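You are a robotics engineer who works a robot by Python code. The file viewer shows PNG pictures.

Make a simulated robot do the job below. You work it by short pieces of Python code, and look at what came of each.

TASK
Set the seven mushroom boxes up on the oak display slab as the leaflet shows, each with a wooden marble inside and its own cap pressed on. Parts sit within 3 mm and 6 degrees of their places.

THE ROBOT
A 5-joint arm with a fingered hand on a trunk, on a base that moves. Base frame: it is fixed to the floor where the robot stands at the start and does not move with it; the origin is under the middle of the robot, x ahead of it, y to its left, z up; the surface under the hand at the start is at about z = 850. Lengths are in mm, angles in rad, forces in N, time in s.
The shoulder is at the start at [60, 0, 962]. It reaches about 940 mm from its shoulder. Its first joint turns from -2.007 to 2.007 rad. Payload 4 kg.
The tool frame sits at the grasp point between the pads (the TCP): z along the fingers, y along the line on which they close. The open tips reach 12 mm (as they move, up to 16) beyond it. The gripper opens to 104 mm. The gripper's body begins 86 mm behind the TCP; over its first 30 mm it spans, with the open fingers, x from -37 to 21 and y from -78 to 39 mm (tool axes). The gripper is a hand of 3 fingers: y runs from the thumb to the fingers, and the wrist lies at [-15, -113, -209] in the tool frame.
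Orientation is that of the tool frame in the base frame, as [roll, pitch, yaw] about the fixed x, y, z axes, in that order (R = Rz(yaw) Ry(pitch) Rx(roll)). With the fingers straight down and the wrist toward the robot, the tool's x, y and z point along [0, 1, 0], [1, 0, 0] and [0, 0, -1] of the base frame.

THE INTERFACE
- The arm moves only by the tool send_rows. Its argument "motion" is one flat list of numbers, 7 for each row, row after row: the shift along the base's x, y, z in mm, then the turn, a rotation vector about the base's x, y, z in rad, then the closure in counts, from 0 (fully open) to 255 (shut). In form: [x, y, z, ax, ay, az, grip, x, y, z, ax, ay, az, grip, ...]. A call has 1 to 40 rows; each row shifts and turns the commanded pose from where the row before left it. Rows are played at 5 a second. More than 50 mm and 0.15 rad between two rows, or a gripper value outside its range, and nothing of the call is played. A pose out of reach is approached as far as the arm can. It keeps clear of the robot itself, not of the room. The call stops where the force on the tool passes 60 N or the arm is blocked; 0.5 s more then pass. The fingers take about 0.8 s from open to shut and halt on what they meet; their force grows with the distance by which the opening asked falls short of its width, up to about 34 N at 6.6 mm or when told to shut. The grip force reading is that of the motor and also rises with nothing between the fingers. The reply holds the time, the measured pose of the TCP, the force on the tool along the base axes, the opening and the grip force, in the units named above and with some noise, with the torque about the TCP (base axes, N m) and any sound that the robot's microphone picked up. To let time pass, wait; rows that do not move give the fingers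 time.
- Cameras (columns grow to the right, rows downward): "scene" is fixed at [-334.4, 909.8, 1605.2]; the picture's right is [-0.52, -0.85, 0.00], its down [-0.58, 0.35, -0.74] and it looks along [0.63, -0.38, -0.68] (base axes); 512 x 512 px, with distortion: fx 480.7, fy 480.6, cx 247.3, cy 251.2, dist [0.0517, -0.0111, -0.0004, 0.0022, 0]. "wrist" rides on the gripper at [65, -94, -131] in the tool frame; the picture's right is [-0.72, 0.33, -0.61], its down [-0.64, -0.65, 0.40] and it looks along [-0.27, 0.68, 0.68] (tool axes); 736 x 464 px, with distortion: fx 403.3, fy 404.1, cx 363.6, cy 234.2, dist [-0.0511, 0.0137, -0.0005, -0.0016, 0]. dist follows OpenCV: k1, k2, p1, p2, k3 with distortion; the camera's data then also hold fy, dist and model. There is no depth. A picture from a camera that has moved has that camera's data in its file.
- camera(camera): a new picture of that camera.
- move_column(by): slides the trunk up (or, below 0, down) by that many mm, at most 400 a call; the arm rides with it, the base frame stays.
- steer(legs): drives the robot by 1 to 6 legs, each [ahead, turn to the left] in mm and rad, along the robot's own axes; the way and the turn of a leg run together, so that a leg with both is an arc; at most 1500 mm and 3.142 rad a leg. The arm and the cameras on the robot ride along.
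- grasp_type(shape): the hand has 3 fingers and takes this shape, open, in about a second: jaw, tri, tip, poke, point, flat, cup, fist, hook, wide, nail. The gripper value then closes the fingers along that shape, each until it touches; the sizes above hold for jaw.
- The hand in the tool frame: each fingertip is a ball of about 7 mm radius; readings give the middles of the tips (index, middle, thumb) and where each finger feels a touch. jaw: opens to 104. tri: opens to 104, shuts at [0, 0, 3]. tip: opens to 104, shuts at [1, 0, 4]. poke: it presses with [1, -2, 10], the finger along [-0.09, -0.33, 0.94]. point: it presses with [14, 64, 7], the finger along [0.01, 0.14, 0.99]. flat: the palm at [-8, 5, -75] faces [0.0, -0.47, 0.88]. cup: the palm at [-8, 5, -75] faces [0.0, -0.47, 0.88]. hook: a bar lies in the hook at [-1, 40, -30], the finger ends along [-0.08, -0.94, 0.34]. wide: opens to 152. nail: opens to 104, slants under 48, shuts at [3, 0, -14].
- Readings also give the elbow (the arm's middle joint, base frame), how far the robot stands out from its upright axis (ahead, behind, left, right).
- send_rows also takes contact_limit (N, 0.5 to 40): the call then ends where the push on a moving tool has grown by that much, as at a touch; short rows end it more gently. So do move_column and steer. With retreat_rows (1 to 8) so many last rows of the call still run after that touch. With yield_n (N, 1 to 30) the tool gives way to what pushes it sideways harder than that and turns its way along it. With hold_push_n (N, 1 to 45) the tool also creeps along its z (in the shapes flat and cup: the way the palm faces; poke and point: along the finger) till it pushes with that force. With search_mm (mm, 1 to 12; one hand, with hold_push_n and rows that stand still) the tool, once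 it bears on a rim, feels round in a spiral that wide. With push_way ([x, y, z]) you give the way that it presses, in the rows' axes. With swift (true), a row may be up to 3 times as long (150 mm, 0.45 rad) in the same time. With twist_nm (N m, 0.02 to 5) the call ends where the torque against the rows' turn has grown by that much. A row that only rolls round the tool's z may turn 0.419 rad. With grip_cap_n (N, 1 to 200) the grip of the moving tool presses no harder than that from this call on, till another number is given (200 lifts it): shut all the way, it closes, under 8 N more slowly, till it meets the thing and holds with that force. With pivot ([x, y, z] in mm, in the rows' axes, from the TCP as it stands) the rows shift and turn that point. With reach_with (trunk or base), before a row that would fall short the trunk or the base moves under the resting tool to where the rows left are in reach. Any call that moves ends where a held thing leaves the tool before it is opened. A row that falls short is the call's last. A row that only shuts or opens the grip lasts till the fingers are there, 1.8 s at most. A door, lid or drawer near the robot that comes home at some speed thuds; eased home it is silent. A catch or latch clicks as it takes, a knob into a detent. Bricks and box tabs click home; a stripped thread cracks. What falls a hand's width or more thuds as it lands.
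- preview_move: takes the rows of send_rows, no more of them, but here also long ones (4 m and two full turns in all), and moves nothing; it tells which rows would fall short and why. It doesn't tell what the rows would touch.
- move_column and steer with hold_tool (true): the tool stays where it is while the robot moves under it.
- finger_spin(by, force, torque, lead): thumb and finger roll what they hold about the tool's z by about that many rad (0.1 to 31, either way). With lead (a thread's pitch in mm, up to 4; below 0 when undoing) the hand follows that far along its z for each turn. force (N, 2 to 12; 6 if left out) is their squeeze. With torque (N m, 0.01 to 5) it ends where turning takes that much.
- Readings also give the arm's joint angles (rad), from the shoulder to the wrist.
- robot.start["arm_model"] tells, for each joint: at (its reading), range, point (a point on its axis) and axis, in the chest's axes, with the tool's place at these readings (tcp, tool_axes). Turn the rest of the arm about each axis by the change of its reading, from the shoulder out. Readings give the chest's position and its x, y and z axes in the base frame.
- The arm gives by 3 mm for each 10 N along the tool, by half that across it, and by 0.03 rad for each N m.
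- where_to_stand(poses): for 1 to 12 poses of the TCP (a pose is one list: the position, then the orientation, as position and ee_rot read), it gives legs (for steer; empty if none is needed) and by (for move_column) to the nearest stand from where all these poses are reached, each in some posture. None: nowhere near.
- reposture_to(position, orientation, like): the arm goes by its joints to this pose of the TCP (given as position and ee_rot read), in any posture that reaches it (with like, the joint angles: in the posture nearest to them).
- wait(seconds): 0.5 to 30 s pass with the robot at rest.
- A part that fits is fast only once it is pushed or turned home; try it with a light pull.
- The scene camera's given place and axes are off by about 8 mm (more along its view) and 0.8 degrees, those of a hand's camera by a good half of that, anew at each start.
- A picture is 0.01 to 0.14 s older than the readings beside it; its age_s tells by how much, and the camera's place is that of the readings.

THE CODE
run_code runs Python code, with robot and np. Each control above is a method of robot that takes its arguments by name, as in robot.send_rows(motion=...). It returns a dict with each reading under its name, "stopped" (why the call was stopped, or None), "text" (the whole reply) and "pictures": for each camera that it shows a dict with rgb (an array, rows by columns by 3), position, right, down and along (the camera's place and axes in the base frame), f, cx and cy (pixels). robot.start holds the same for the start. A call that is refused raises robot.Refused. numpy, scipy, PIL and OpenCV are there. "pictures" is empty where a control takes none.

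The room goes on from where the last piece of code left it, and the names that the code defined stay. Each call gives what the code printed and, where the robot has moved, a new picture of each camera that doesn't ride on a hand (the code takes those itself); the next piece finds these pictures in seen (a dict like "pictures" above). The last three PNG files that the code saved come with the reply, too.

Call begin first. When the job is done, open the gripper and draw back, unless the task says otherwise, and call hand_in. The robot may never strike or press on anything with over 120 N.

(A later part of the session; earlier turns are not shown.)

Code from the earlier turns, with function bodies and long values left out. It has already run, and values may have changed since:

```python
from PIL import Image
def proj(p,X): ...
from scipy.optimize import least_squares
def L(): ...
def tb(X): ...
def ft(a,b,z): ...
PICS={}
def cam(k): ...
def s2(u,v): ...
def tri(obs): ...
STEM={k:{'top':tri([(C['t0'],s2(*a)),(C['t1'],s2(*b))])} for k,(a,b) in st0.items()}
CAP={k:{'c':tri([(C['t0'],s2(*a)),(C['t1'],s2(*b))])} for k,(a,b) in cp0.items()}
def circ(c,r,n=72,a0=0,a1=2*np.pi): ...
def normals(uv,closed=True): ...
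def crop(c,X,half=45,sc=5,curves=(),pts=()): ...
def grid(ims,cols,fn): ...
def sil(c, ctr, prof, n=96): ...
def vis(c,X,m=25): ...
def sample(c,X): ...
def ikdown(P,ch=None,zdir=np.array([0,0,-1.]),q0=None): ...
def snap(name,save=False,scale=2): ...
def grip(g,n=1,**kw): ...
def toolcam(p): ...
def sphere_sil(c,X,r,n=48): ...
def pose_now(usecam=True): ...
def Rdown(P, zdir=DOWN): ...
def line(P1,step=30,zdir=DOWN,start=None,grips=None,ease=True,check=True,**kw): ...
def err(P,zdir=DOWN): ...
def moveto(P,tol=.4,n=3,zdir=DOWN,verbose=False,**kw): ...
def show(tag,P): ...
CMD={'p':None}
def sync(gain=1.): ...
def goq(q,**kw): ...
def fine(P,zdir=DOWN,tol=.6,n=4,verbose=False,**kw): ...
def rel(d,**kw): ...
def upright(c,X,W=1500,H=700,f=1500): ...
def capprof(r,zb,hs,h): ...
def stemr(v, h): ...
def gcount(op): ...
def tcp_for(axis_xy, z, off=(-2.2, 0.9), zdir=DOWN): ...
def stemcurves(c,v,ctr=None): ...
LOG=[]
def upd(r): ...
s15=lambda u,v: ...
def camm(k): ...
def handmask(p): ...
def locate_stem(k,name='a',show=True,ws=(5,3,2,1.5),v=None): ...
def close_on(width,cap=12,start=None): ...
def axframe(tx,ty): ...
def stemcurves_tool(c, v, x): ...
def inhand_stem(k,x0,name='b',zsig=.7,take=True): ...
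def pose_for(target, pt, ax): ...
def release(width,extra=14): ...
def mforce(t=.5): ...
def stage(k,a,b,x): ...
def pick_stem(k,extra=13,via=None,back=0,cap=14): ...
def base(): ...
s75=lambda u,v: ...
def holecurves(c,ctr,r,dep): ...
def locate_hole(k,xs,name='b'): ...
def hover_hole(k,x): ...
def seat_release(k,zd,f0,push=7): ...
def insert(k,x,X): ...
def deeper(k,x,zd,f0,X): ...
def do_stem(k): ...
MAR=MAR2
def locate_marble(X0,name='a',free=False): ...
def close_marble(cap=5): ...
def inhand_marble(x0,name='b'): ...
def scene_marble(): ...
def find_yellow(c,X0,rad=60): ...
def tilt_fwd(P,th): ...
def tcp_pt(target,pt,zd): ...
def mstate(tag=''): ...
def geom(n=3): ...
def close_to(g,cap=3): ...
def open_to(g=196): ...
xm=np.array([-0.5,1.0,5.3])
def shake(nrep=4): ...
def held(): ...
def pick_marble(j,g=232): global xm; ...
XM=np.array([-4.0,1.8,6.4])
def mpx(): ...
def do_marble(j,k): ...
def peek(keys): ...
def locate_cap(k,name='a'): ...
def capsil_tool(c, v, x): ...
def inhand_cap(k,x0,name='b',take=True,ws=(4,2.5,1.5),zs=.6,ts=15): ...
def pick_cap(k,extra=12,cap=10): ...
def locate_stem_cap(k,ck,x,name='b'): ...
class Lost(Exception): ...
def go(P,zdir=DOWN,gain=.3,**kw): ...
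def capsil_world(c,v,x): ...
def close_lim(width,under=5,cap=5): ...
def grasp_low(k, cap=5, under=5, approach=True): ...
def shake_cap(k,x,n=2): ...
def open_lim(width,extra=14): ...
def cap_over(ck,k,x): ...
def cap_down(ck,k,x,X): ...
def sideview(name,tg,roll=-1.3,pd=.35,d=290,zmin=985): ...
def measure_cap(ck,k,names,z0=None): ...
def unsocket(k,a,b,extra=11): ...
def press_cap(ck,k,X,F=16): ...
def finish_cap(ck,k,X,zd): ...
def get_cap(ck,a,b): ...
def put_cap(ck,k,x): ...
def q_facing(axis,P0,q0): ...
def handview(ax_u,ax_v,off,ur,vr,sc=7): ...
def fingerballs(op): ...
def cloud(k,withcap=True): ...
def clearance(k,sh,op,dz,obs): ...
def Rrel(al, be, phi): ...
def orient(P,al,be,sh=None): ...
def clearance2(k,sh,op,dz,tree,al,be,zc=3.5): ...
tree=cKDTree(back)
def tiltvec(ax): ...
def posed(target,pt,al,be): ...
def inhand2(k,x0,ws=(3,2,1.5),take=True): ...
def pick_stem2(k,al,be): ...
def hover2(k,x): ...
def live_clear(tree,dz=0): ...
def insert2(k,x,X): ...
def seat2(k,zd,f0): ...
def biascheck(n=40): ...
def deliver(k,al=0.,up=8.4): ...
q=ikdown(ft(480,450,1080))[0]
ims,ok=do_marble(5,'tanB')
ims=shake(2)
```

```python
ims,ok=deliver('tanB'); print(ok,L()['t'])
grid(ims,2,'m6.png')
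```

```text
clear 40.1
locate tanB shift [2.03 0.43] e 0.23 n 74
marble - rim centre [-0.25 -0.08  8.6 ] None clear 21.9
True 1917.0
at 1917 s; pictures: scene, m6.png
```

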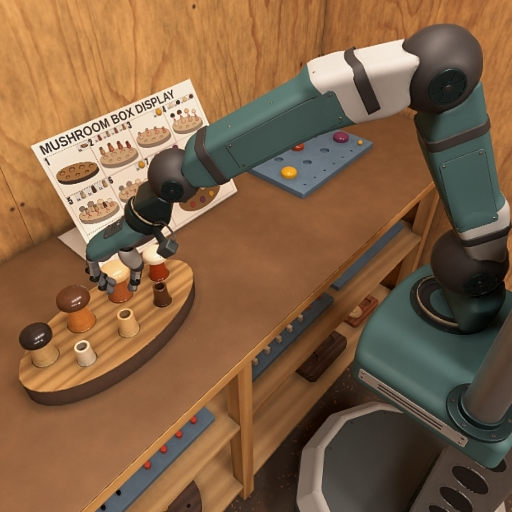

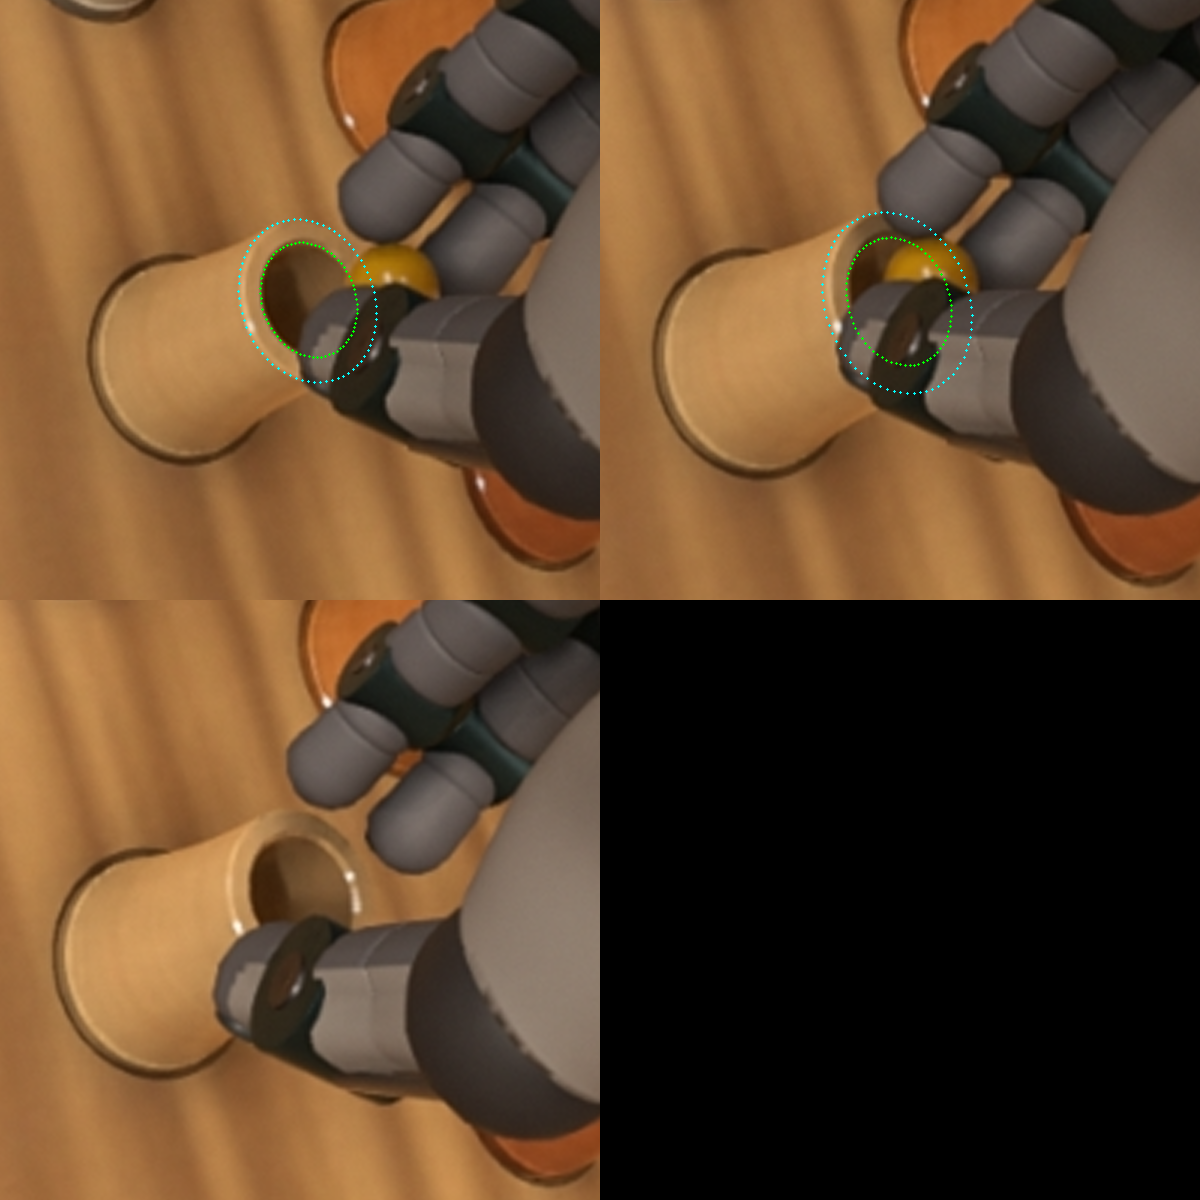

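```python
from scipy.spatial import cKDTree
v=CAP['purple']; Pc=np.concatenate([circ(v['c']+[0,0,z],r,60) for r,z in capprof(v['r'],0,v['hs'],v['h'])+[(v['r'],3.5)]]); tp=cKDTree(Pc)
zd,rad=tilt_fwd(MAR[6]+[0,0,6],.015); T=tcp_pt(MAR[6],xm,zd); R=Rdown(T,zd)[0]
for op in (27,22,10):
    Bs=fingerballs(op); print(op,(tp.query(T+Bs[:,:3]@R.T)[0]-Bs[:,3]).min())
for al in (0,.05,.1):
    T,zd=posed(STEM['cream']['top']+[0,0,9],XM,al,0); R=Rdown(T,zd)[0]
    print(al,[(tree.query(T+fingerballs(op)[:,:3]@R.T)[0]-fingerballs(op)[:,3]).min().round(1) for op in (10,21,25)], 'lowest tip over rim',[(T+R@np.array(t))[2]-7.3-STEM['cream']['top'][2] for t in ([6,11,4],[-11,11,4],[0,-11,3])])
print(gcount(21),gcount(25))
```

```text
27 11.917680954111152
22 12.633039304602708
10 14.527379389447958
0 [np.float64(8.7), np.float64(5.5), np.float64(4.2)] lowest tip over rim [np.float64(4.100000000000023), np.float64(4.100000000000023), np.float64(5.100000000000023)]
0.05 [np.float64(10.7), np.float64(7.3), np.float64(6.1)] lowest tip over rim [np.float64(4.557073687059756), np.float64(4.556323082215499), np.float64(4.456017733213457)]
0.1 [np.float64(12.6), np.float64(9.1), np.float64(7.8)] lowest tip over rim [np.float64(5.00704351835077), np.float64(5.005438208953933), np.float64(3.8051469201203645)]
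200.45697115384615 190.7963942307692
at 1917 s; pictures: none, as the robot has not moved
```

```python
ims,ok=pick_marble(6); ims=ims[-1:]; print(ok,L()['fingertips'])
if L()['opening']<16:
    upd(robot.wait(seconds=4)); ims+=shake(2); print(L()['touch'],L()['opening'],L()['grip_force'])
grid(ims,3,'m7.png')
```

```text
marble shift [-0.22 -0.05] e 0.38 n 46
STOP stopped in row 7: the force on the tool changed by as much as was asked; the commanded pose now lies on the row's line, as far along as the tool got
touch [565.32  -1.03 881.24] [ 1.03 -0.64  1.77] [None, None, [3.7, -22.3, 12.2]] marble in tool [-3.08  2.58  7.28]
  t 1941 centre [-3.24  2.45] r 7.0 gaps [ 92. 158. 110.] z [5.1  5.2  4.35] open 10.4 gf 3.4
marble px 222 centroid-exp [ 3.3  -7.88] open 10.4 gf 3.4 [[2.4, 7.0, 5.1], [-7.3, 7.8, 5.4], [-0.8, -4.1, 4.7]]
  t 1945 centre [-2.65  2.66] r 6.5 gaps [ 97. 140. 122.] z [4.9 4.7 4.1] open 9.5 gf 2.9
marble px 199 centroid-exp [ 2.78 -7.45] open 9.5 gf 2.9 [[1.8, 7.4, 5.0], [-7.4, 6.5, 4.3], [-1.5, -3.6, 5.1]]
True [[5.9, 11.7, 5.0], [-10.8, 12.3, 4.2], [-0.6, -11.5, 2.2]]
marble px 222 centroid-exp [ 2.32 -7.79] open 9.5 gf 2.1 [[1.4, 6.7, 4.3], [-7.6, 7.1, 5.0], [-1.5, -4.8, 3.8]]
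    1953.2 [[5.9, 11.7, 5.0], [-10.8, 12.3, 4.2], [-0.6, -11.5, 2.2]] None
marble px 213 centroid-exp [ 2.51 -7.78] open 9.5 gf 3.0 [[2.4, 7.2, 4.3], [-8.8, 7.2, 4.7], [-1.1, -4.1, 4.1]]
    1957.7 [[5.9, 11.7, 5.0], [-10.8, 12.3, 4.2], [-0.6, -11.5, 2.2]] None
[[2.4, 7.2, 4.3], [-8.8, 7.2, 4.7], [-1.1, -4.1, 4.1]] 9.5 3.0
at 1958 s; pictures: scene, m7.png
```

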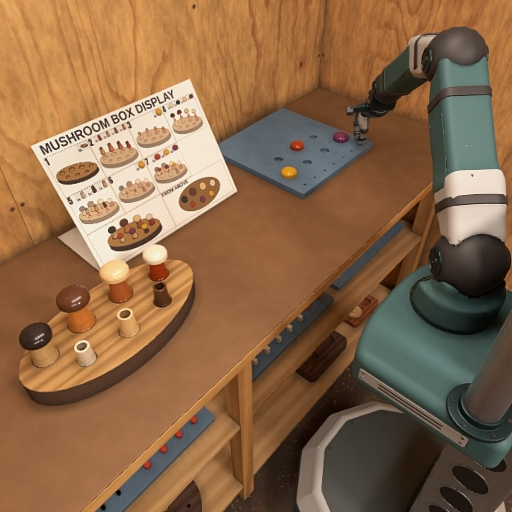

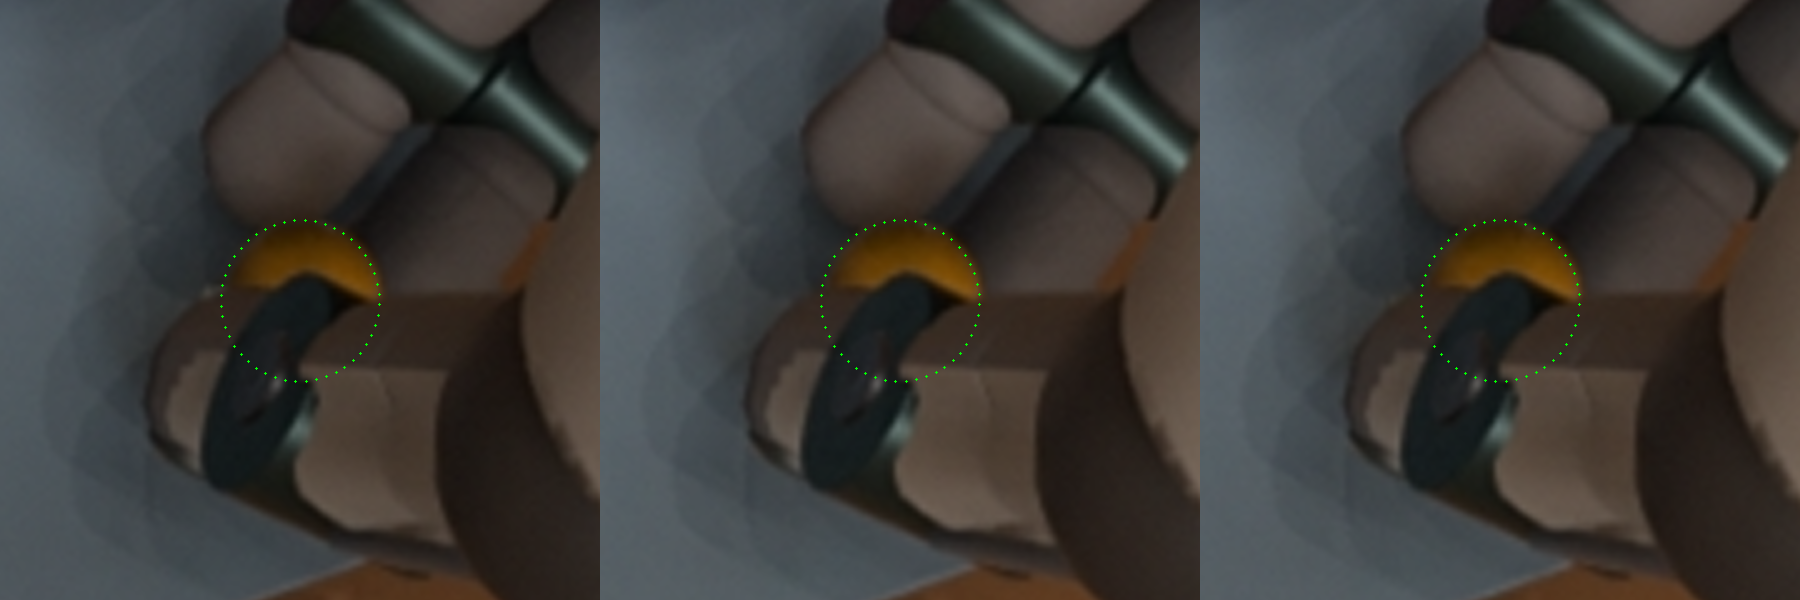

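```python
for k in ['cream','tanB','dark']:
    v=STEM[k]; v['top0']=v['top'].copy(); v['top']=v['top']+np.array([.6,.6,.6])*(v['top2']-v['top'])
XM0=XM.copy(); XM=np.array([-3.6,2.0,6.3])
ims,ok=deliver('cream',al=.08,up=8.0); print(ok,L()['t'])
grid(ims,2,'m7.png')
```

```text
[t=1962.0] {'heard': 'thud'}
STOP stopped in row 11: the held thing left the tool; the commanded pose is now the measured one
Traceback (most recent call last):
  File "code113", line 4, in <module>
    ims,ok=deliver('cream',al=.08,up=8.0); print(ok,L()['t'])
           ~~~~~~~^^^^^^^^^^^^^^^^^^^^^^^
  File "code106", line 7, in deliver
    if tb(CMD['p'])[1]<150: go(ft(540,300,1010),step=35,gain=0)
                            ~~^^^^^^^^^^^^^^^^^^^^^^^^^^^^^^^^^
  File "code75", line 6, in go
    if r['stopped'] and ('left the tool' in r['stopped'] or 'contact_limit' not in kw and 'hold_push_n' not in kw): raise Lost(r['stopped'])
                                                                                                                    ^^^^^^^^^^^^^^^^^^^^^^^^
Lost: stopped in row 11: the held thing left the tool; the commanded pose is now the measured one
at 1962 s; pictures: scene
```

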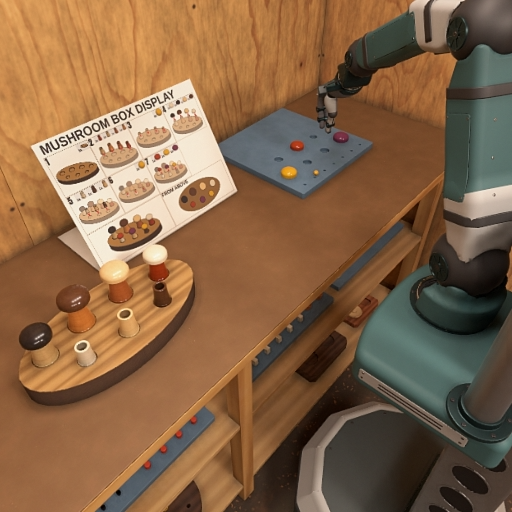

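```python
print(tb(pose_now()[0]),L()['opening'],L()['fingertips'],L().get('touch'))
upd(robot.wait(seconds=2)); snap('w',save=False); Image.fromarray(PICS['w']['rgb']).resize((1472,928)).save('w.png')
s=robot.camera(camera='scene')['pictures']['scene']['rgb']; Image.fromarray(s[100:210,210:390]).resize((1080,660),Image.BICUBIC).save('s.png')
for e in LOG[-6:]: print(e['t'],tb(np.array(e['position'])),e['opening'],e['grip_force'],e.get('touch'))
```

```text
[ 538.5    24.94 1007.93] 7.0 [[5.9, 11.7, 5.0], [-10.8, 11.1, 3.6], [0.5, -11.6, 2.5]] None
1949.0 [ 539.1  -165.07  885.1 ] 9.5 2.9 [[2.3, 7.2, 4.8], [-7.9, 6.7, 5.1], [-0.6, -3.6, 4.1]]
1953.2 [ 541.24 -164.88  885.1 ] 9.5 2.1 [[1.4, 6.7, 4.3], [-7.6, 7.1, 5.0], [-1.5, -4.8, 3.8]]
1957.7 [ 540.64 -167.21  885.3 ] 9.5 3.0 [[2.4, 7.2, 4.3], [-8.8, 7.2, 4.7], [-1.1, -4.1, 4.1]]
1959.5 [ 539.5  -167.18 1009.  ] 9.5 2.7 [[1.9, 5.8, 4.7], [-7.7, 7.7, 5.0], [-0.9, -3.5, 3.6]]
1962.0 [ 538.12   26.39 1007.7 ] 7.0 0.1 None
1964.2 [ 538.23   24.68 1008.4 ] 6.9 0.0 None
at 1964 s; pictures: scene, w.png, s.png
```

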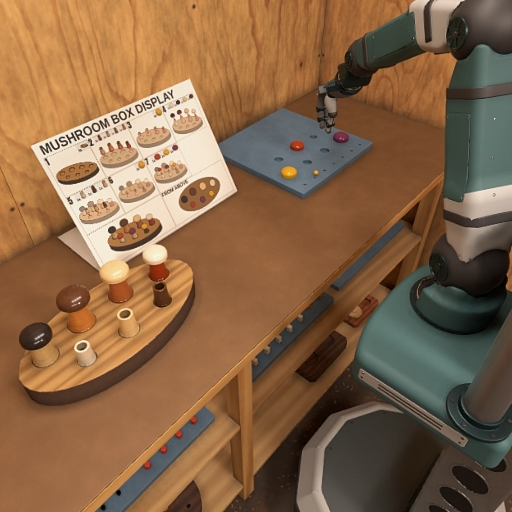

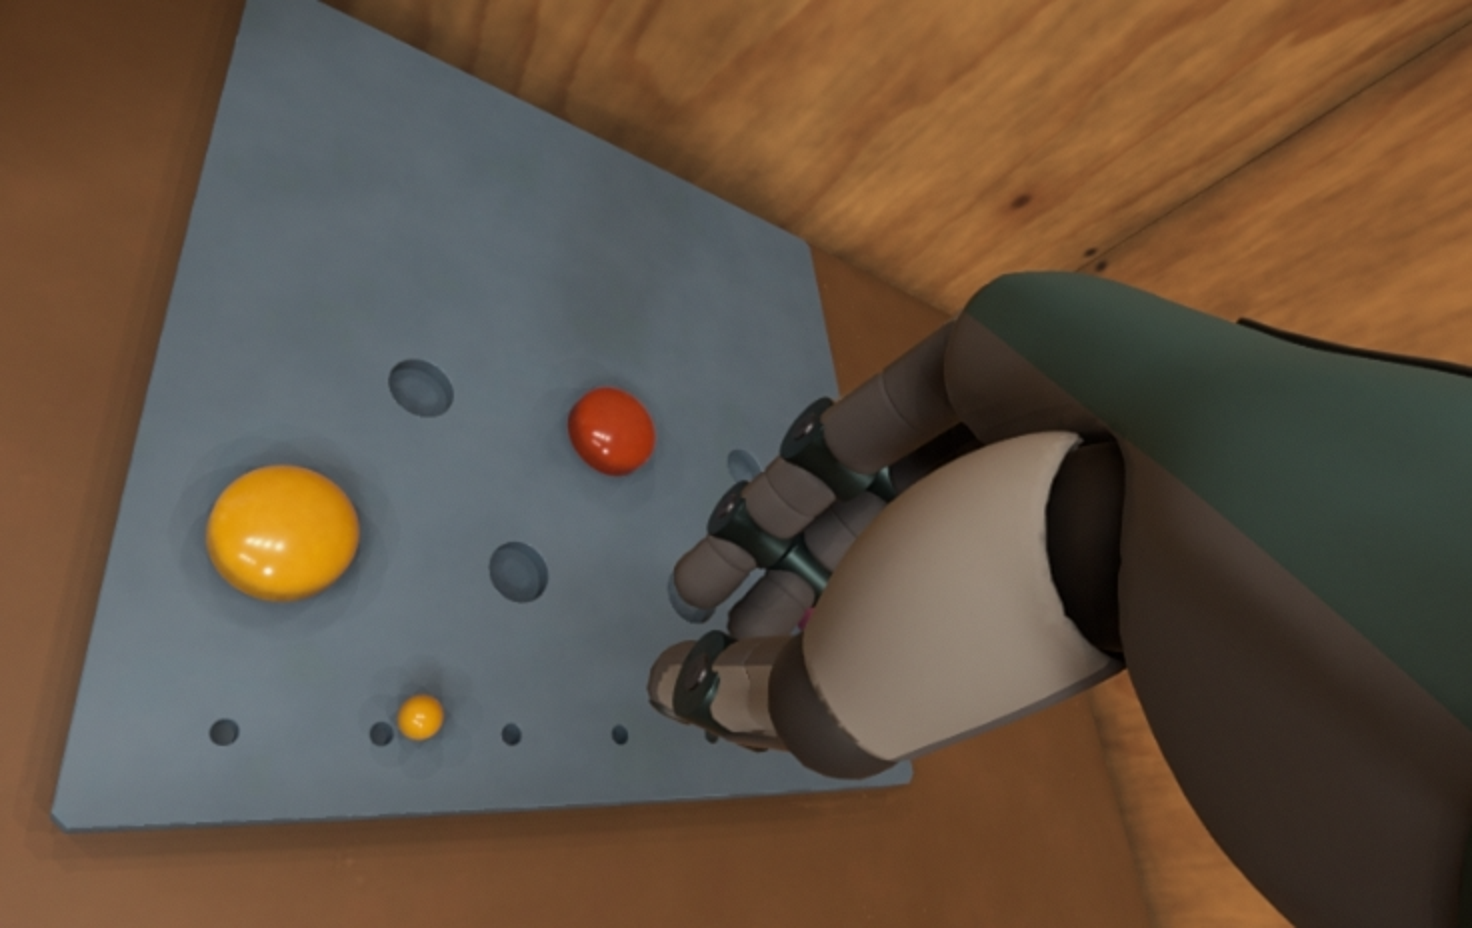

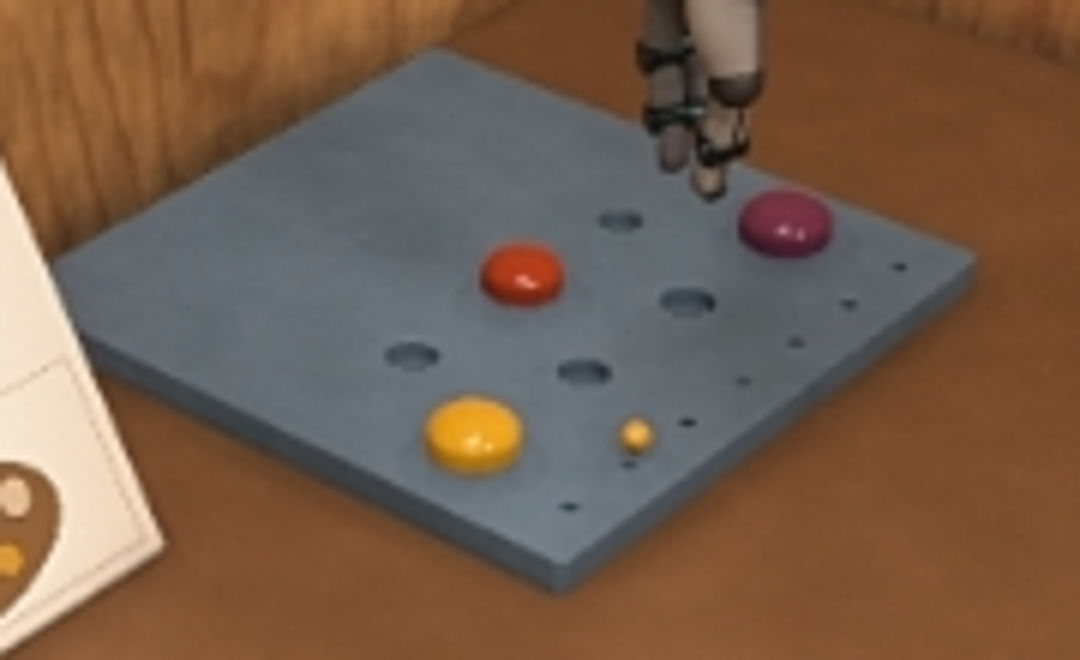

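```python
for e in LOG:
    if e.get('opening',99)<15 and e['position'][2]>935 and e.get('opening')>4:
        print(e['t'],tb(np.array(e['position'])).round(),e['opening'],e['grip_force'],e.get('fingertips'),[None if a is None else a[2] for a in e['touch']] if e.get('touch') else None)
```

```text
807.1 [560. 255. 994.] 7.2 0.6 [[6.2, 9.6, 4.0], [-11.0, 12.4, 4.3], [0.0, -10.6, 3.3]] [None, 5.3, 4.8]
812.4 [538. 841. 994.] 7.2 0.3 [[6.2, 9.6, 4.0], [-11.0, 12.4, 4.3], [0.0, -10.6, 3.3]] [None, 4.8, 5.6]
813.1 [538. 842. 982.] 7.2 0.8 [[6.2, 9.6, 4.0], [-11.0, 12.4, 4.3], [0.0, -10.6, 3.3]] [None, 5.2, 4.7]
813.7 [542. 846. 967.] 7.2 0.6 [[6.2, 9.6, 4.0], [-11.0, 12.4, 4.3], [0.0, -10.6, 3.3]] [None, 5.3, 4.8]
814.3 [543. 848. 961.] 7.2 0.8 [[6.2, 9.6, 4.0], [-11.0, 12.4, 4.3], [0.0, -10.6, 3.3]] [None, 3.9, 4.5]
814.8 [543. 848. 961.] 7.2 0.2 [[6.2, 9.6, 4.0], [-11.0, 12.4, 4.3], [0.0, -10.6, 3.3]] [None, 4.8, 5.8]
815.3 [543. 847. 960.] 7.2 0.5 [[6.2, 9.6, 4.0], [-11.0, 12.4, 4.3], [0.0, -10.6, 3.3]] [None, 4.6, 5.0]
815.8 [543. 847. 960.] 7.2 0.6 [[6.2, 9.6, 4.0], [-11.0, 12.4, 4.3], [0.0, -10.6, 3.3]] [None, 5.1, 4.9]
860.7 [539.  57. 995.] 8.6 0.8 [[5.9, 11.2, 3.6], [-11.3, 11.9, 4.6], [0.4, -11.4, 2.9]] [None, 6.1, 4.9]
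863.2 [550. 300. 996.] 8.6 0.5 [[5.9, 11.2, 3.6], [-11.3, 11.9, 4.6], [0.4, -11.4, 2.9]] [None, 5.6, 4.8]
867.9 [555. 757. 995.] 8.6 1.3 [[5.9, 11.2, 3.6], [-11.3, 11.9, 4.6], [0.4, -11.4, 2.9]] [None, 6.4, 4.5]
868.3 [556. 757. 991.] 8.6 0.4 [[5.9, 11.2, 3.6], [-11.3, 11.9, 4.6], [0.4, -11.4, 2.9]] [None, 5.1, 5.2]
869.5 [561. 761. 975.] 8.6 0.9 [[5.9, 11.2, 3.6], [-11.3, 11.9, 4.6], [0.4, -11.4, 2.9]] [None, 5.4, 4.4]
870.8 [561. 762. 969.] 8.6 1.1 [[5.9, 11.2, 3.6], [-11.3, 11.9, 4.6], [0.4, -11.4, 2.9]] [None, 6.0, 5.0]
871.3 [561. 762. 968.] 8.6 0.7 [[5.9, 11.2, 3.6], [-11.3, 11.9, 4.6], [0.4, -11.4, 2.9]] [None, 5.9, 4.3]
913.4 [540.   9. 996.] 13.8 3.8 [[5.6, 11.7, 2.7], [-11.1, 14.3, 4.0], [0.7, -10.6, 1.8]] [None, 4.7, 3.8]
916.4 [550. 300. 996.] 13.8 2.8 [[5.6, 11.7, 2.7], [-11.1, 14.3, 4.0], [-0.5, -9.0, 2.5]] [None, None, 3.9]
920.1 [558. 666. 995.] 13.8 2.7 [[5.6, 11.7, 2.7], [-11.1, 14.3, 4.0], [-0.5, -9.0, 2.5]] None
920.8 [557. 666. 988.] 13.8 2.8 [[5.6, 11.7, 2.7], [-11.1, 14.3, 4.0], [-0.5, -9.0, 2.5]] None
921.4 [563. 669. 971.] 13.8 2.8 [[5.6, 11.7, 2.7], [-11.1, 14.3, 4.0], [-0.5, -9.0, 2.5]] None
922.0 [565. 669. 964.] 13.8 3.2 [[5.6, 11.7, 2.7], [-11.1, 14.3, 4.0], [-0.5, -9.0, 2.5]] [None, 7.1, 4.0]
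922.5 [565. 669. 964.] 13.8 3.2 [[5.6, 11.7, 2.7], [-11.1, 14.3, 4.0], [-0.5, -9.0, 2.5]] [None, 5.0, 4.3]
923.1 [564. 671. 965.] 13.8 2.3 [[5.6, 11.7, 2.7], [-11.1, 14.3, 4.0], [-0.5, -9.0, 2.5]] [None, 5.2, 4.5]
923.6 [564. 671. 965.] 13.8 2.9 [[5.6, 11.7, 2.7], [-11.1, 14.3, 4.0], [-0.5, -9.0, 2.5]] [None, 4.8, 3.8]
969.6 [541. -34. 996.] 8.1 0.8 [[6.0, 12.1, 3.3], [-11.3, 12.4, 4.7], [0.7, -12.0, 3.6]] [None, 6.8, 4.7]
972.8 [550. 300. 995.] 8.3 1.0 [[6.0, 12.1, 3.3], [-11.3, 12.4, 4.7], [0.7, -12.0, 3.6]] [None, 6.2, 6.1]
975.8 [544. 581. 994.] 8.3 0.7 [[6.0, 12.1, 3.3], [-11.3, 10.6, 3.4], [0.7, -12.0, 3.6]] [None, 5.5, 3.9]
976.6 [545. 582. 981.] 8.3 0.9 [[6.0, 12.1, 3.3], [-11.3, 10.6, 3.4], [0.7, -12.0, 3.6]] [None, 6.1, 5.6]
977.3 [551. 584. 964.] 8.3 0.8 [[6.0, 12.1, 3.3], [-11.3, 10.6, 3.4], [0.7, -12.0, 3.6]] [None, 5.8, 4.4]
978.0 [551. 584. 957.] 8.3 1.2 [[6.0, 12.1, 3.3], [-11.3, 10.6, 3.4], [0.7, -12.0, 3.6]] [None, 5.2, 5.1]
978.5 [551. 584. 957.] 8.3 0.6 [[6.0, 12.1, 3.3], [-11.3, 10.6, 3.4], [0.7, -12.0, 3.6]] [None, 6.4, 4.4]
979.2 [553. 583. 957.] 8.3 0.9 [[6.0, 12.1, 3.3], [-11.3, 10.6, 3.4], [0.7, -12.0, 3.6]] [None, 6.8, 5.0]
979.7 [553. 583. 957.] 8.3 0.3 [[6.0, 12.1, 3.3], [-11.3, 10.6, 3.4], [0.7, -12.0, 3.6]] [None, 6.0, 4.3]
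1584.6 [ 223.  837. 1275.] 12.7 0.1 [[6.2, 14.1, 3.9], [-10.4, 14.0, 3.4], [0.3, -13.9, 2.9]] None
1587.0 [ 298.  702. 1249.] 12.8 0.1 [[6.2, 14.1, 3.9], [-10.4, 14.0, 3.4], [0.3, -13.9, 2.9]] None
1589.4 [ 479.  453. 1102.] 12.8 0.1 [[6.2, 14.1, 3.9], [-10.4, 14.0, 3.4], [0.3, -13.9, 2.9]] None
1591.4 [ 500.  329. 1039.] 12.8 0.1 [[6.2, 14.1, 3.9], [-10.4, 14.0, 3.4], [0.3, -13.9, 2.9]] None
1844.9 [ 542.  -77. 1009.] 8.5 0.3 [[6.4, 10.6, 4.2], [-10.9, 11.2, 4.1], [0.6, -10.7, 3.0]] [None, 4.1, 5.1]
1848.5 [ 538.  301. 1010.] 8.5 0.3 [[6.4, 10.6, 4.2], [-10.9, 11.2, 4.1], [0.6, -10.7, 3.0]] [None, 5.1, 5.0]
1851.7 [ 481.  623. 1009.] 8.5 0.8 [[6.4, 10.6, 4.2], [-10.9, 11.2, 4.1], [0.6, -10.7, 3.0]] [None, 5.9, 4.7]
1852.7 [484. 622. 971.] 8.5 0.9 [[6.4, 10.6, 4.2], [-10.9, 11.2, 4.1], [0.6, -10.7, 3.0]] [None, 6.5, 5.1]
1853.3 [489. 625. 956.] 8.5 1.1 [[6.4, 10.6, 4.2], [-10.9, 11.2, 4.1], [0.6, -10.7, 3.0]] [None, 5.3, 5.1]
1854.0 [490. 626. 949.] 8.5 1.0 [[6.4, 10.6, 4.2], [-10.9, 11.2, 4.1], [0.6, -10.7, 3.0]] [None, 6.1, 4.7]
1854.5 [489. 626. 949.] 8.5 0.4 [[6.4, 10.6, 4.2], [-10.9, 11.2, 4.1], [0.6, -10.7, 3.0]] [None, 5.8, 5.9]
1901.4 [ 541. -122. 1010.] 13.7 3.0 [[6.1, 11.2, 2.2], [-11.5, 11.9, 2.3], [-0.4, -12.2, 2.2]] [None, None, 4.1]
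1905.6 [ 541.  301. 1010.] 13.7 3.1 [[6.1, 11.2, 2.2], [-11.5, 11.9, 2.3], [-0.4, -12.2, 2.2]] [None, None, 4.1]
1909.5 [ 474.  707. 1010.] 13.7 2.6 [[6.1, 11.2, 2.2], [-11.5, 11.9, 2.3], [-0.4, -12.2, 2.2]] None
1910.5 [474. 707. 976.] 13.7 2.8 [[6.1, 11.2, 2.2], [-11.5, 11.9, 2.3], [-0.4, -12.2, 2.2]] None
1911.2 [480. 713. 960.] 13.7 3.3 [[6.1, 11.2, 2.2], [-11.5, 11.9, 2.3], [-0.4, -12.2, 2.2]] None
1912.0 [481. 714. 954.] 13.7 2.6 [[6.1, 11.2, 2.2], [-11.5, 11.9, 2.3], [-0.4, -12.2, 2.2]] None
1912.5 [481. 714. 953.] 13.7 3.0 [[6.1, 11.2, 2.2], [-11.5, 11.9, 2.3], [-0.4, -12.2, 2.2]] None
1912.9 [481. 713. 953.] 13.7 2.6 [[6.1, 11.2, 2.2], [-11.5, 11.9, 2.3], [-0.4, -12.2, 2.2]] None
1913.4 [481. 713. 953.] 13.7 3.2 [[6.1, 11.2, 2.2], [-11.5, 11.9, 2.3], [-0.4, -12.2, 2.2]] None
1959.5 [ 540. -167. 1009.] 9.5 2.7 [[5.9, 11.7, 5.0], [-10.8, 12.3, 4.2], [-0.6, -11.5, 2.2]] [4.7, 5.0, 3.6]
1962.0 [ 538.   26. 1008.] 7.0 0.1 [[5.9, 11.7, 5.0], [-10.8, 11.1, 3.6], [0.5, -11.6, 2.5]] None
1964.2 [ 538.   25. 1008.] 6.9 0.0 [[5.9, 11.7, 5.0], [-11.4, 12.5, 4.5], [0.5, -11.6, 2.5]] None
at 1964 s; pictures: none, as the robot has not moved
```

```python
c=camm('w'); z=875.9
o=least_squares(lambda x:proj(c,np.r_[x,z])[0]-[210.5,358.5],ft(543,40,0)[:2]).x; M=np.r_[o,z]; print(tb(M))
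grip(gcount(27),2,grip_cap_n=2)
xm=np.array([-3.2,1.8,4.6]); zd,rad=tilt_fwd(M+[0,0,6],.015); T=tcp_pt(M,xm,zd)
go(np.r_[(T-14*rad)[:2],985],zd,step=40); go(T-14*rad+[0,0,25],zd); upd(robot.wait(seconds=.5))
X,ok,im=locate_marble(M); print(ok,tb(X)); grid([im],1,'a.png')
```

```text
[544.23  40.3  875.9 ]
marble shift [0.08 0.93] e 0.24 n 48
True [544.58  41.16 875.9 ]
at 1968 s; pictures: scene, a.png
```

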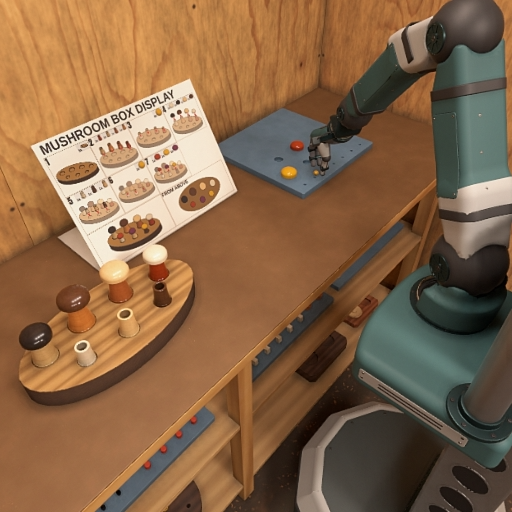

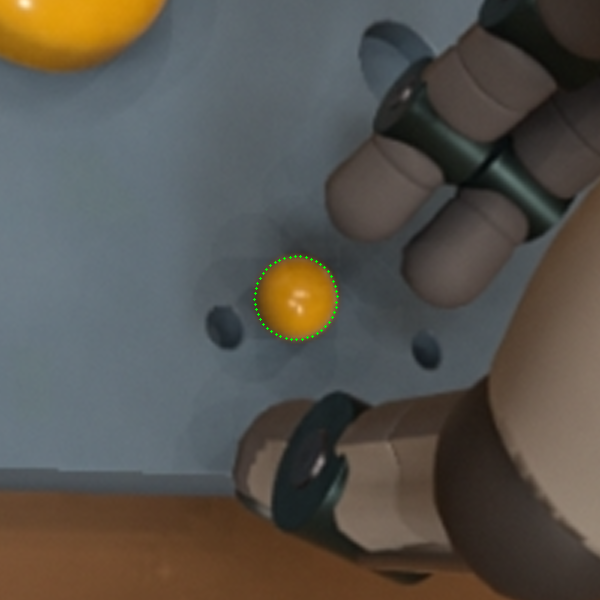

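```python
X=(X*2+M)/3; T=tcp_pt(X,xm,zd)
fine(T+[0,0,16],zd,tol=.9,n=1); fine(T+[0,0,3.5],zd,tol=.6,n=3,contact_limit=3,step=4); open_to(200); f0=mforce()
r=go(CMD['p']-[0,0,7],zd,step=.8,ease=False,contact_limit=2,gain=0); f1=mforce(); p,R=pose_now(); print('touch',p,f1-f0,L().get('touch'),'marble in tool',R.T@(X-p))
go(CMD['p']+[0,0,.6],zd,gain=0)
close_to(232,cap=2); n,im=inhand_marble(xm); ims=[im]; print(L()['fingertips'])
go(CMD['p']+[0,0,4.5],zd,gain=0,step=2); upd(robot.wait(seconds=3)); n,im=inhand_marble(xm); ims.append(im); print(L()['fingertips'])
ims+=shake(1)
grid(ims,3,'m7.png')
```

```text
STOP stopped in row 7: the force on the tool changed by as much as was asked; the commanded pose now lies on the row's line, as far along as the tool got
touch [508.39 201.04 879.76] [-0.04 -0.55  1.16] [None, None, [3.5, -21.8, 12.2]] marble in tool [-3.37  1.48  3.87]
marble px 194 centroid-exp [-0.47 -7.06] open 7.8 gf 0.9 [[0.8, 6.7, 5.0], [-7.9, 7.8, 4.3], [-1.7, -4.7, 5.0]]
[[6.4, 11.2, 3.9], [-11.2, 13.3, 3.6], [-0.3, -11.2, 3.2]]
marble px 162 centroid-exp [-1.87 -7.11] open 6.0 gf 0.4 [None, [-7.5, 6.8, 6.7], [-2.2, -3.6, 5.0]]
[[6.4, 11.2, 3.9], [-11.6, 11.8, 3.9], [-0.3, -11.2, 3.2]]
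marble px 161 centroid-exp [-1.84 -6.89] open 6.0 gf 1.4 [None, [-7.9, 6.8, 5.8], [-1.9, -4.3, 5.1]]
    1986.4 [[6.4, 11.2, 3.9], [-11.6, 11.8, 3.9], [-0.3, -11.2, 3.2]] None
at 1986 s; pictures: scene, m7.png
```

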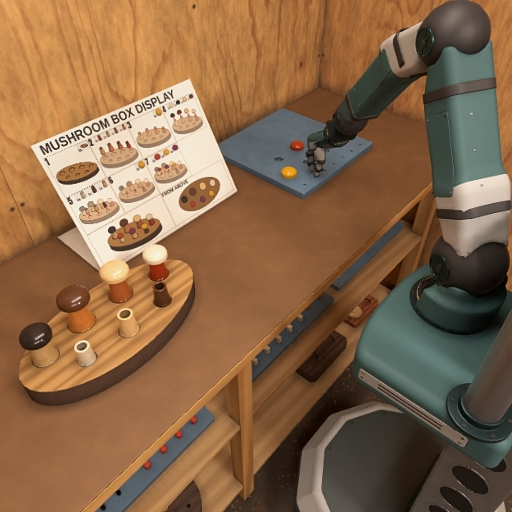

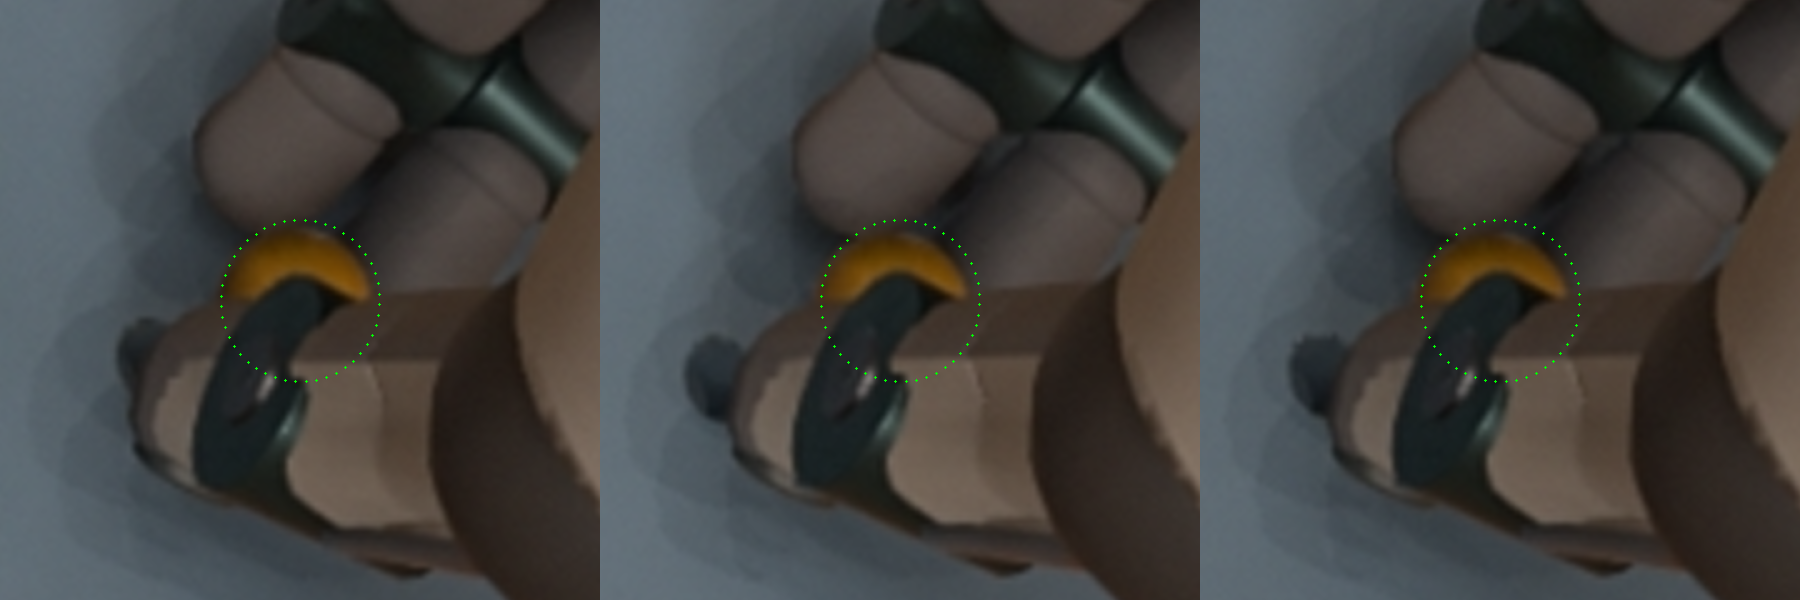

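```python
XM=np.array([-4.,1.7,6.1])
go(np.r_[CMD['p'][:2],900],step=10); go(ft(550,200,900),step=20,gain=0); go(ft(550,440,893),step=22,gain=0)
n,im=inhand_marble(xm); print(L()['fingertips'])
if n>120 and L()['grip_force']<2:
    k='cream'; v=STEM[k]; al=.08; up=8.0; ims=[im]
    P=lambda X:posed(X+[0,0,up],XM,al,0)
    T,zd=P(v['top']); rad=Rdown(T)[0][:,1]*[1,1,0]
    go(ft(520,470,1000),zd,step=18,gain=0); go(np.r_[(T-8*rad)[:2],1000],zd,step=22)
    go(T-8*rad+[0,0,22],zd,step=15); print('clear',live_clear(tree))
    X,ok,im=locate_stem(k,ws=(4,2.5,1.5)); ims.append(im); n,im=inhand_marble(xm); ims.append(im)
    if ok:
        X=(X+v['top'])/2; T,zd=P(X)
        r=go(T+[0,0,6],zd,gain=.5,step=12); r=fine(T,zd,tol=.7,n=2,contact_limit=2); p,R=pose_now(); print('marble - rim centre',p+R@XM-X,L().get('touch'),'clear',live_clear(tree))
        snap('b'); ims.append(crop(cam('b'),X,half=100,sc=3,curves=stemcurves(cam('b'),v,X)[:2]))
        if not r['stopped'] and np.linalg.norm((p+R@XM-X)[:2])<1.1:
            r=open_to(205); upd(robot.wait(seconds=1))
            snap('b'); ims.append(crop(cam('b'),X,half=100,sc=3))
            go(np.r_[(CMD['p']-5*rad)[:2],1015],zd)
    grid(ims,3,'m7.png')
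```

```text
marble px 233 centroid-exp [-4.53 -6.86] open 6.0 gf 0.4 [None, [-8.4, 8.6, 5.7], [-1.4, -4.0, 4.7]]
[[6.4, 11.2, 3.9], [-11.6, 11.8, 3.9], [-0.3, -11.2, 3.2]]
clear 29.5
locate cream shift [1.72 0.78] e 0.19 n 70
marble px 218 centroid-exp [-3.54 -7.11] open 6.1 gf 1.4 [None, [-7.8, 7.4, 6.2], [-1.2, -4.5, 5.9]]
marble - rim centre [-0.23 -0.51  7.6 ] [None, [-8.3, 7.8, 5.3], [-1.9, -4.3, 5.9]] clear 11.1
at 2008 s; pictures: scene, m7.png
```

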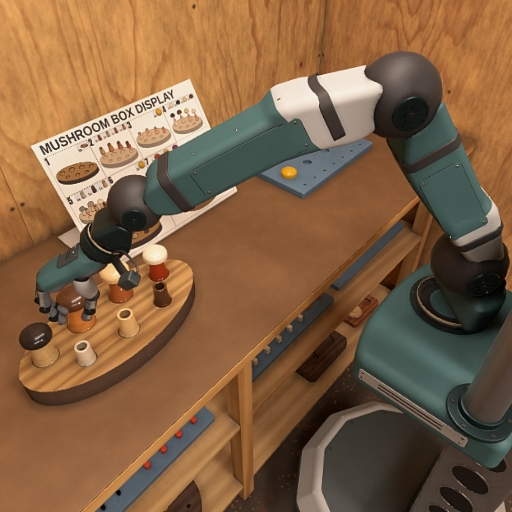

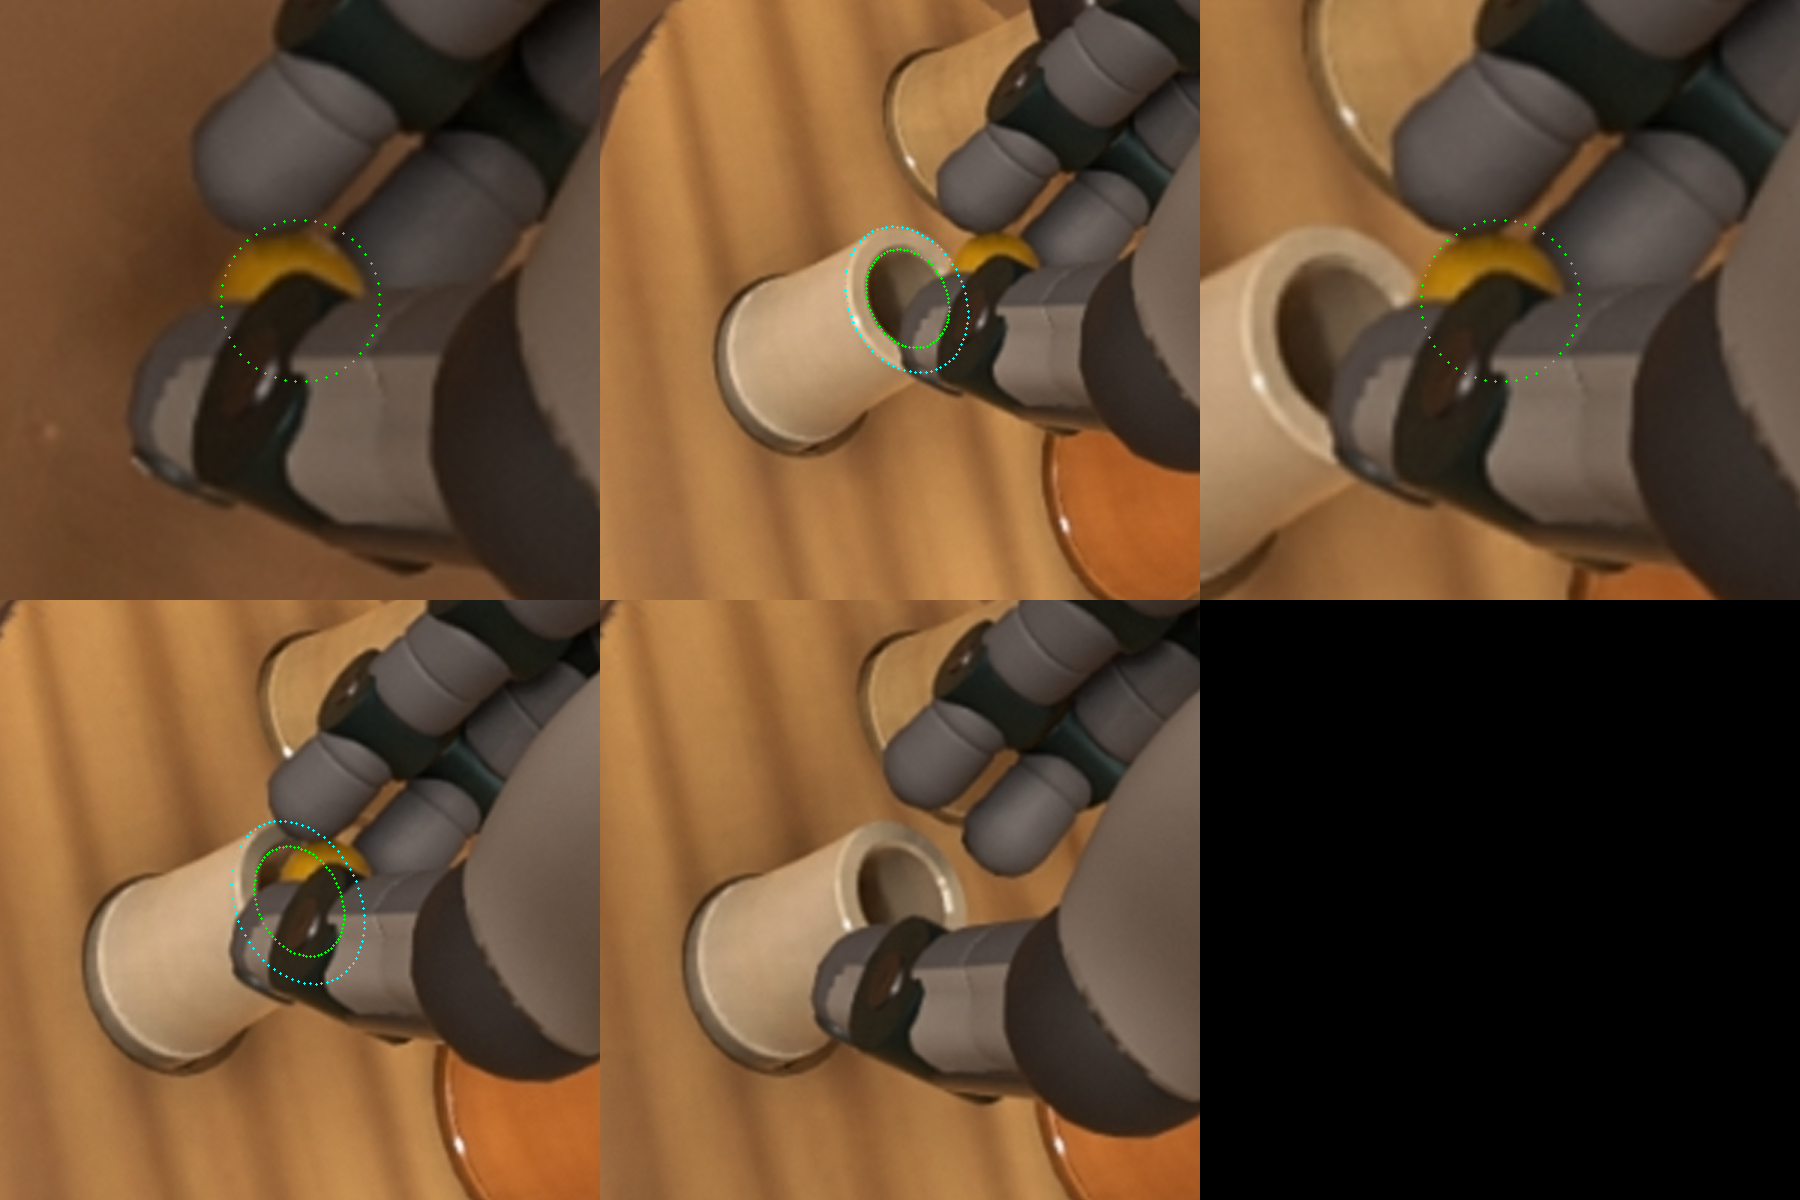

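```python
ims=peek(['cream','tanB','dark']); grid(ims,3,'peek.png')
```

```text
pcream [-0.98  1.07  0.22  1.72 -2.58] (999, 1032, 553, 729)
ptanB [-0.88  0.73  0.81  1.52 -2.3 ] (999, 1031, 551, 690)
pdark [-0.76  0.53  1.16  1.37 -2.3 ] (999, 1039, 569, 602)
at 2028 s; pictures: scene, peek.png
```

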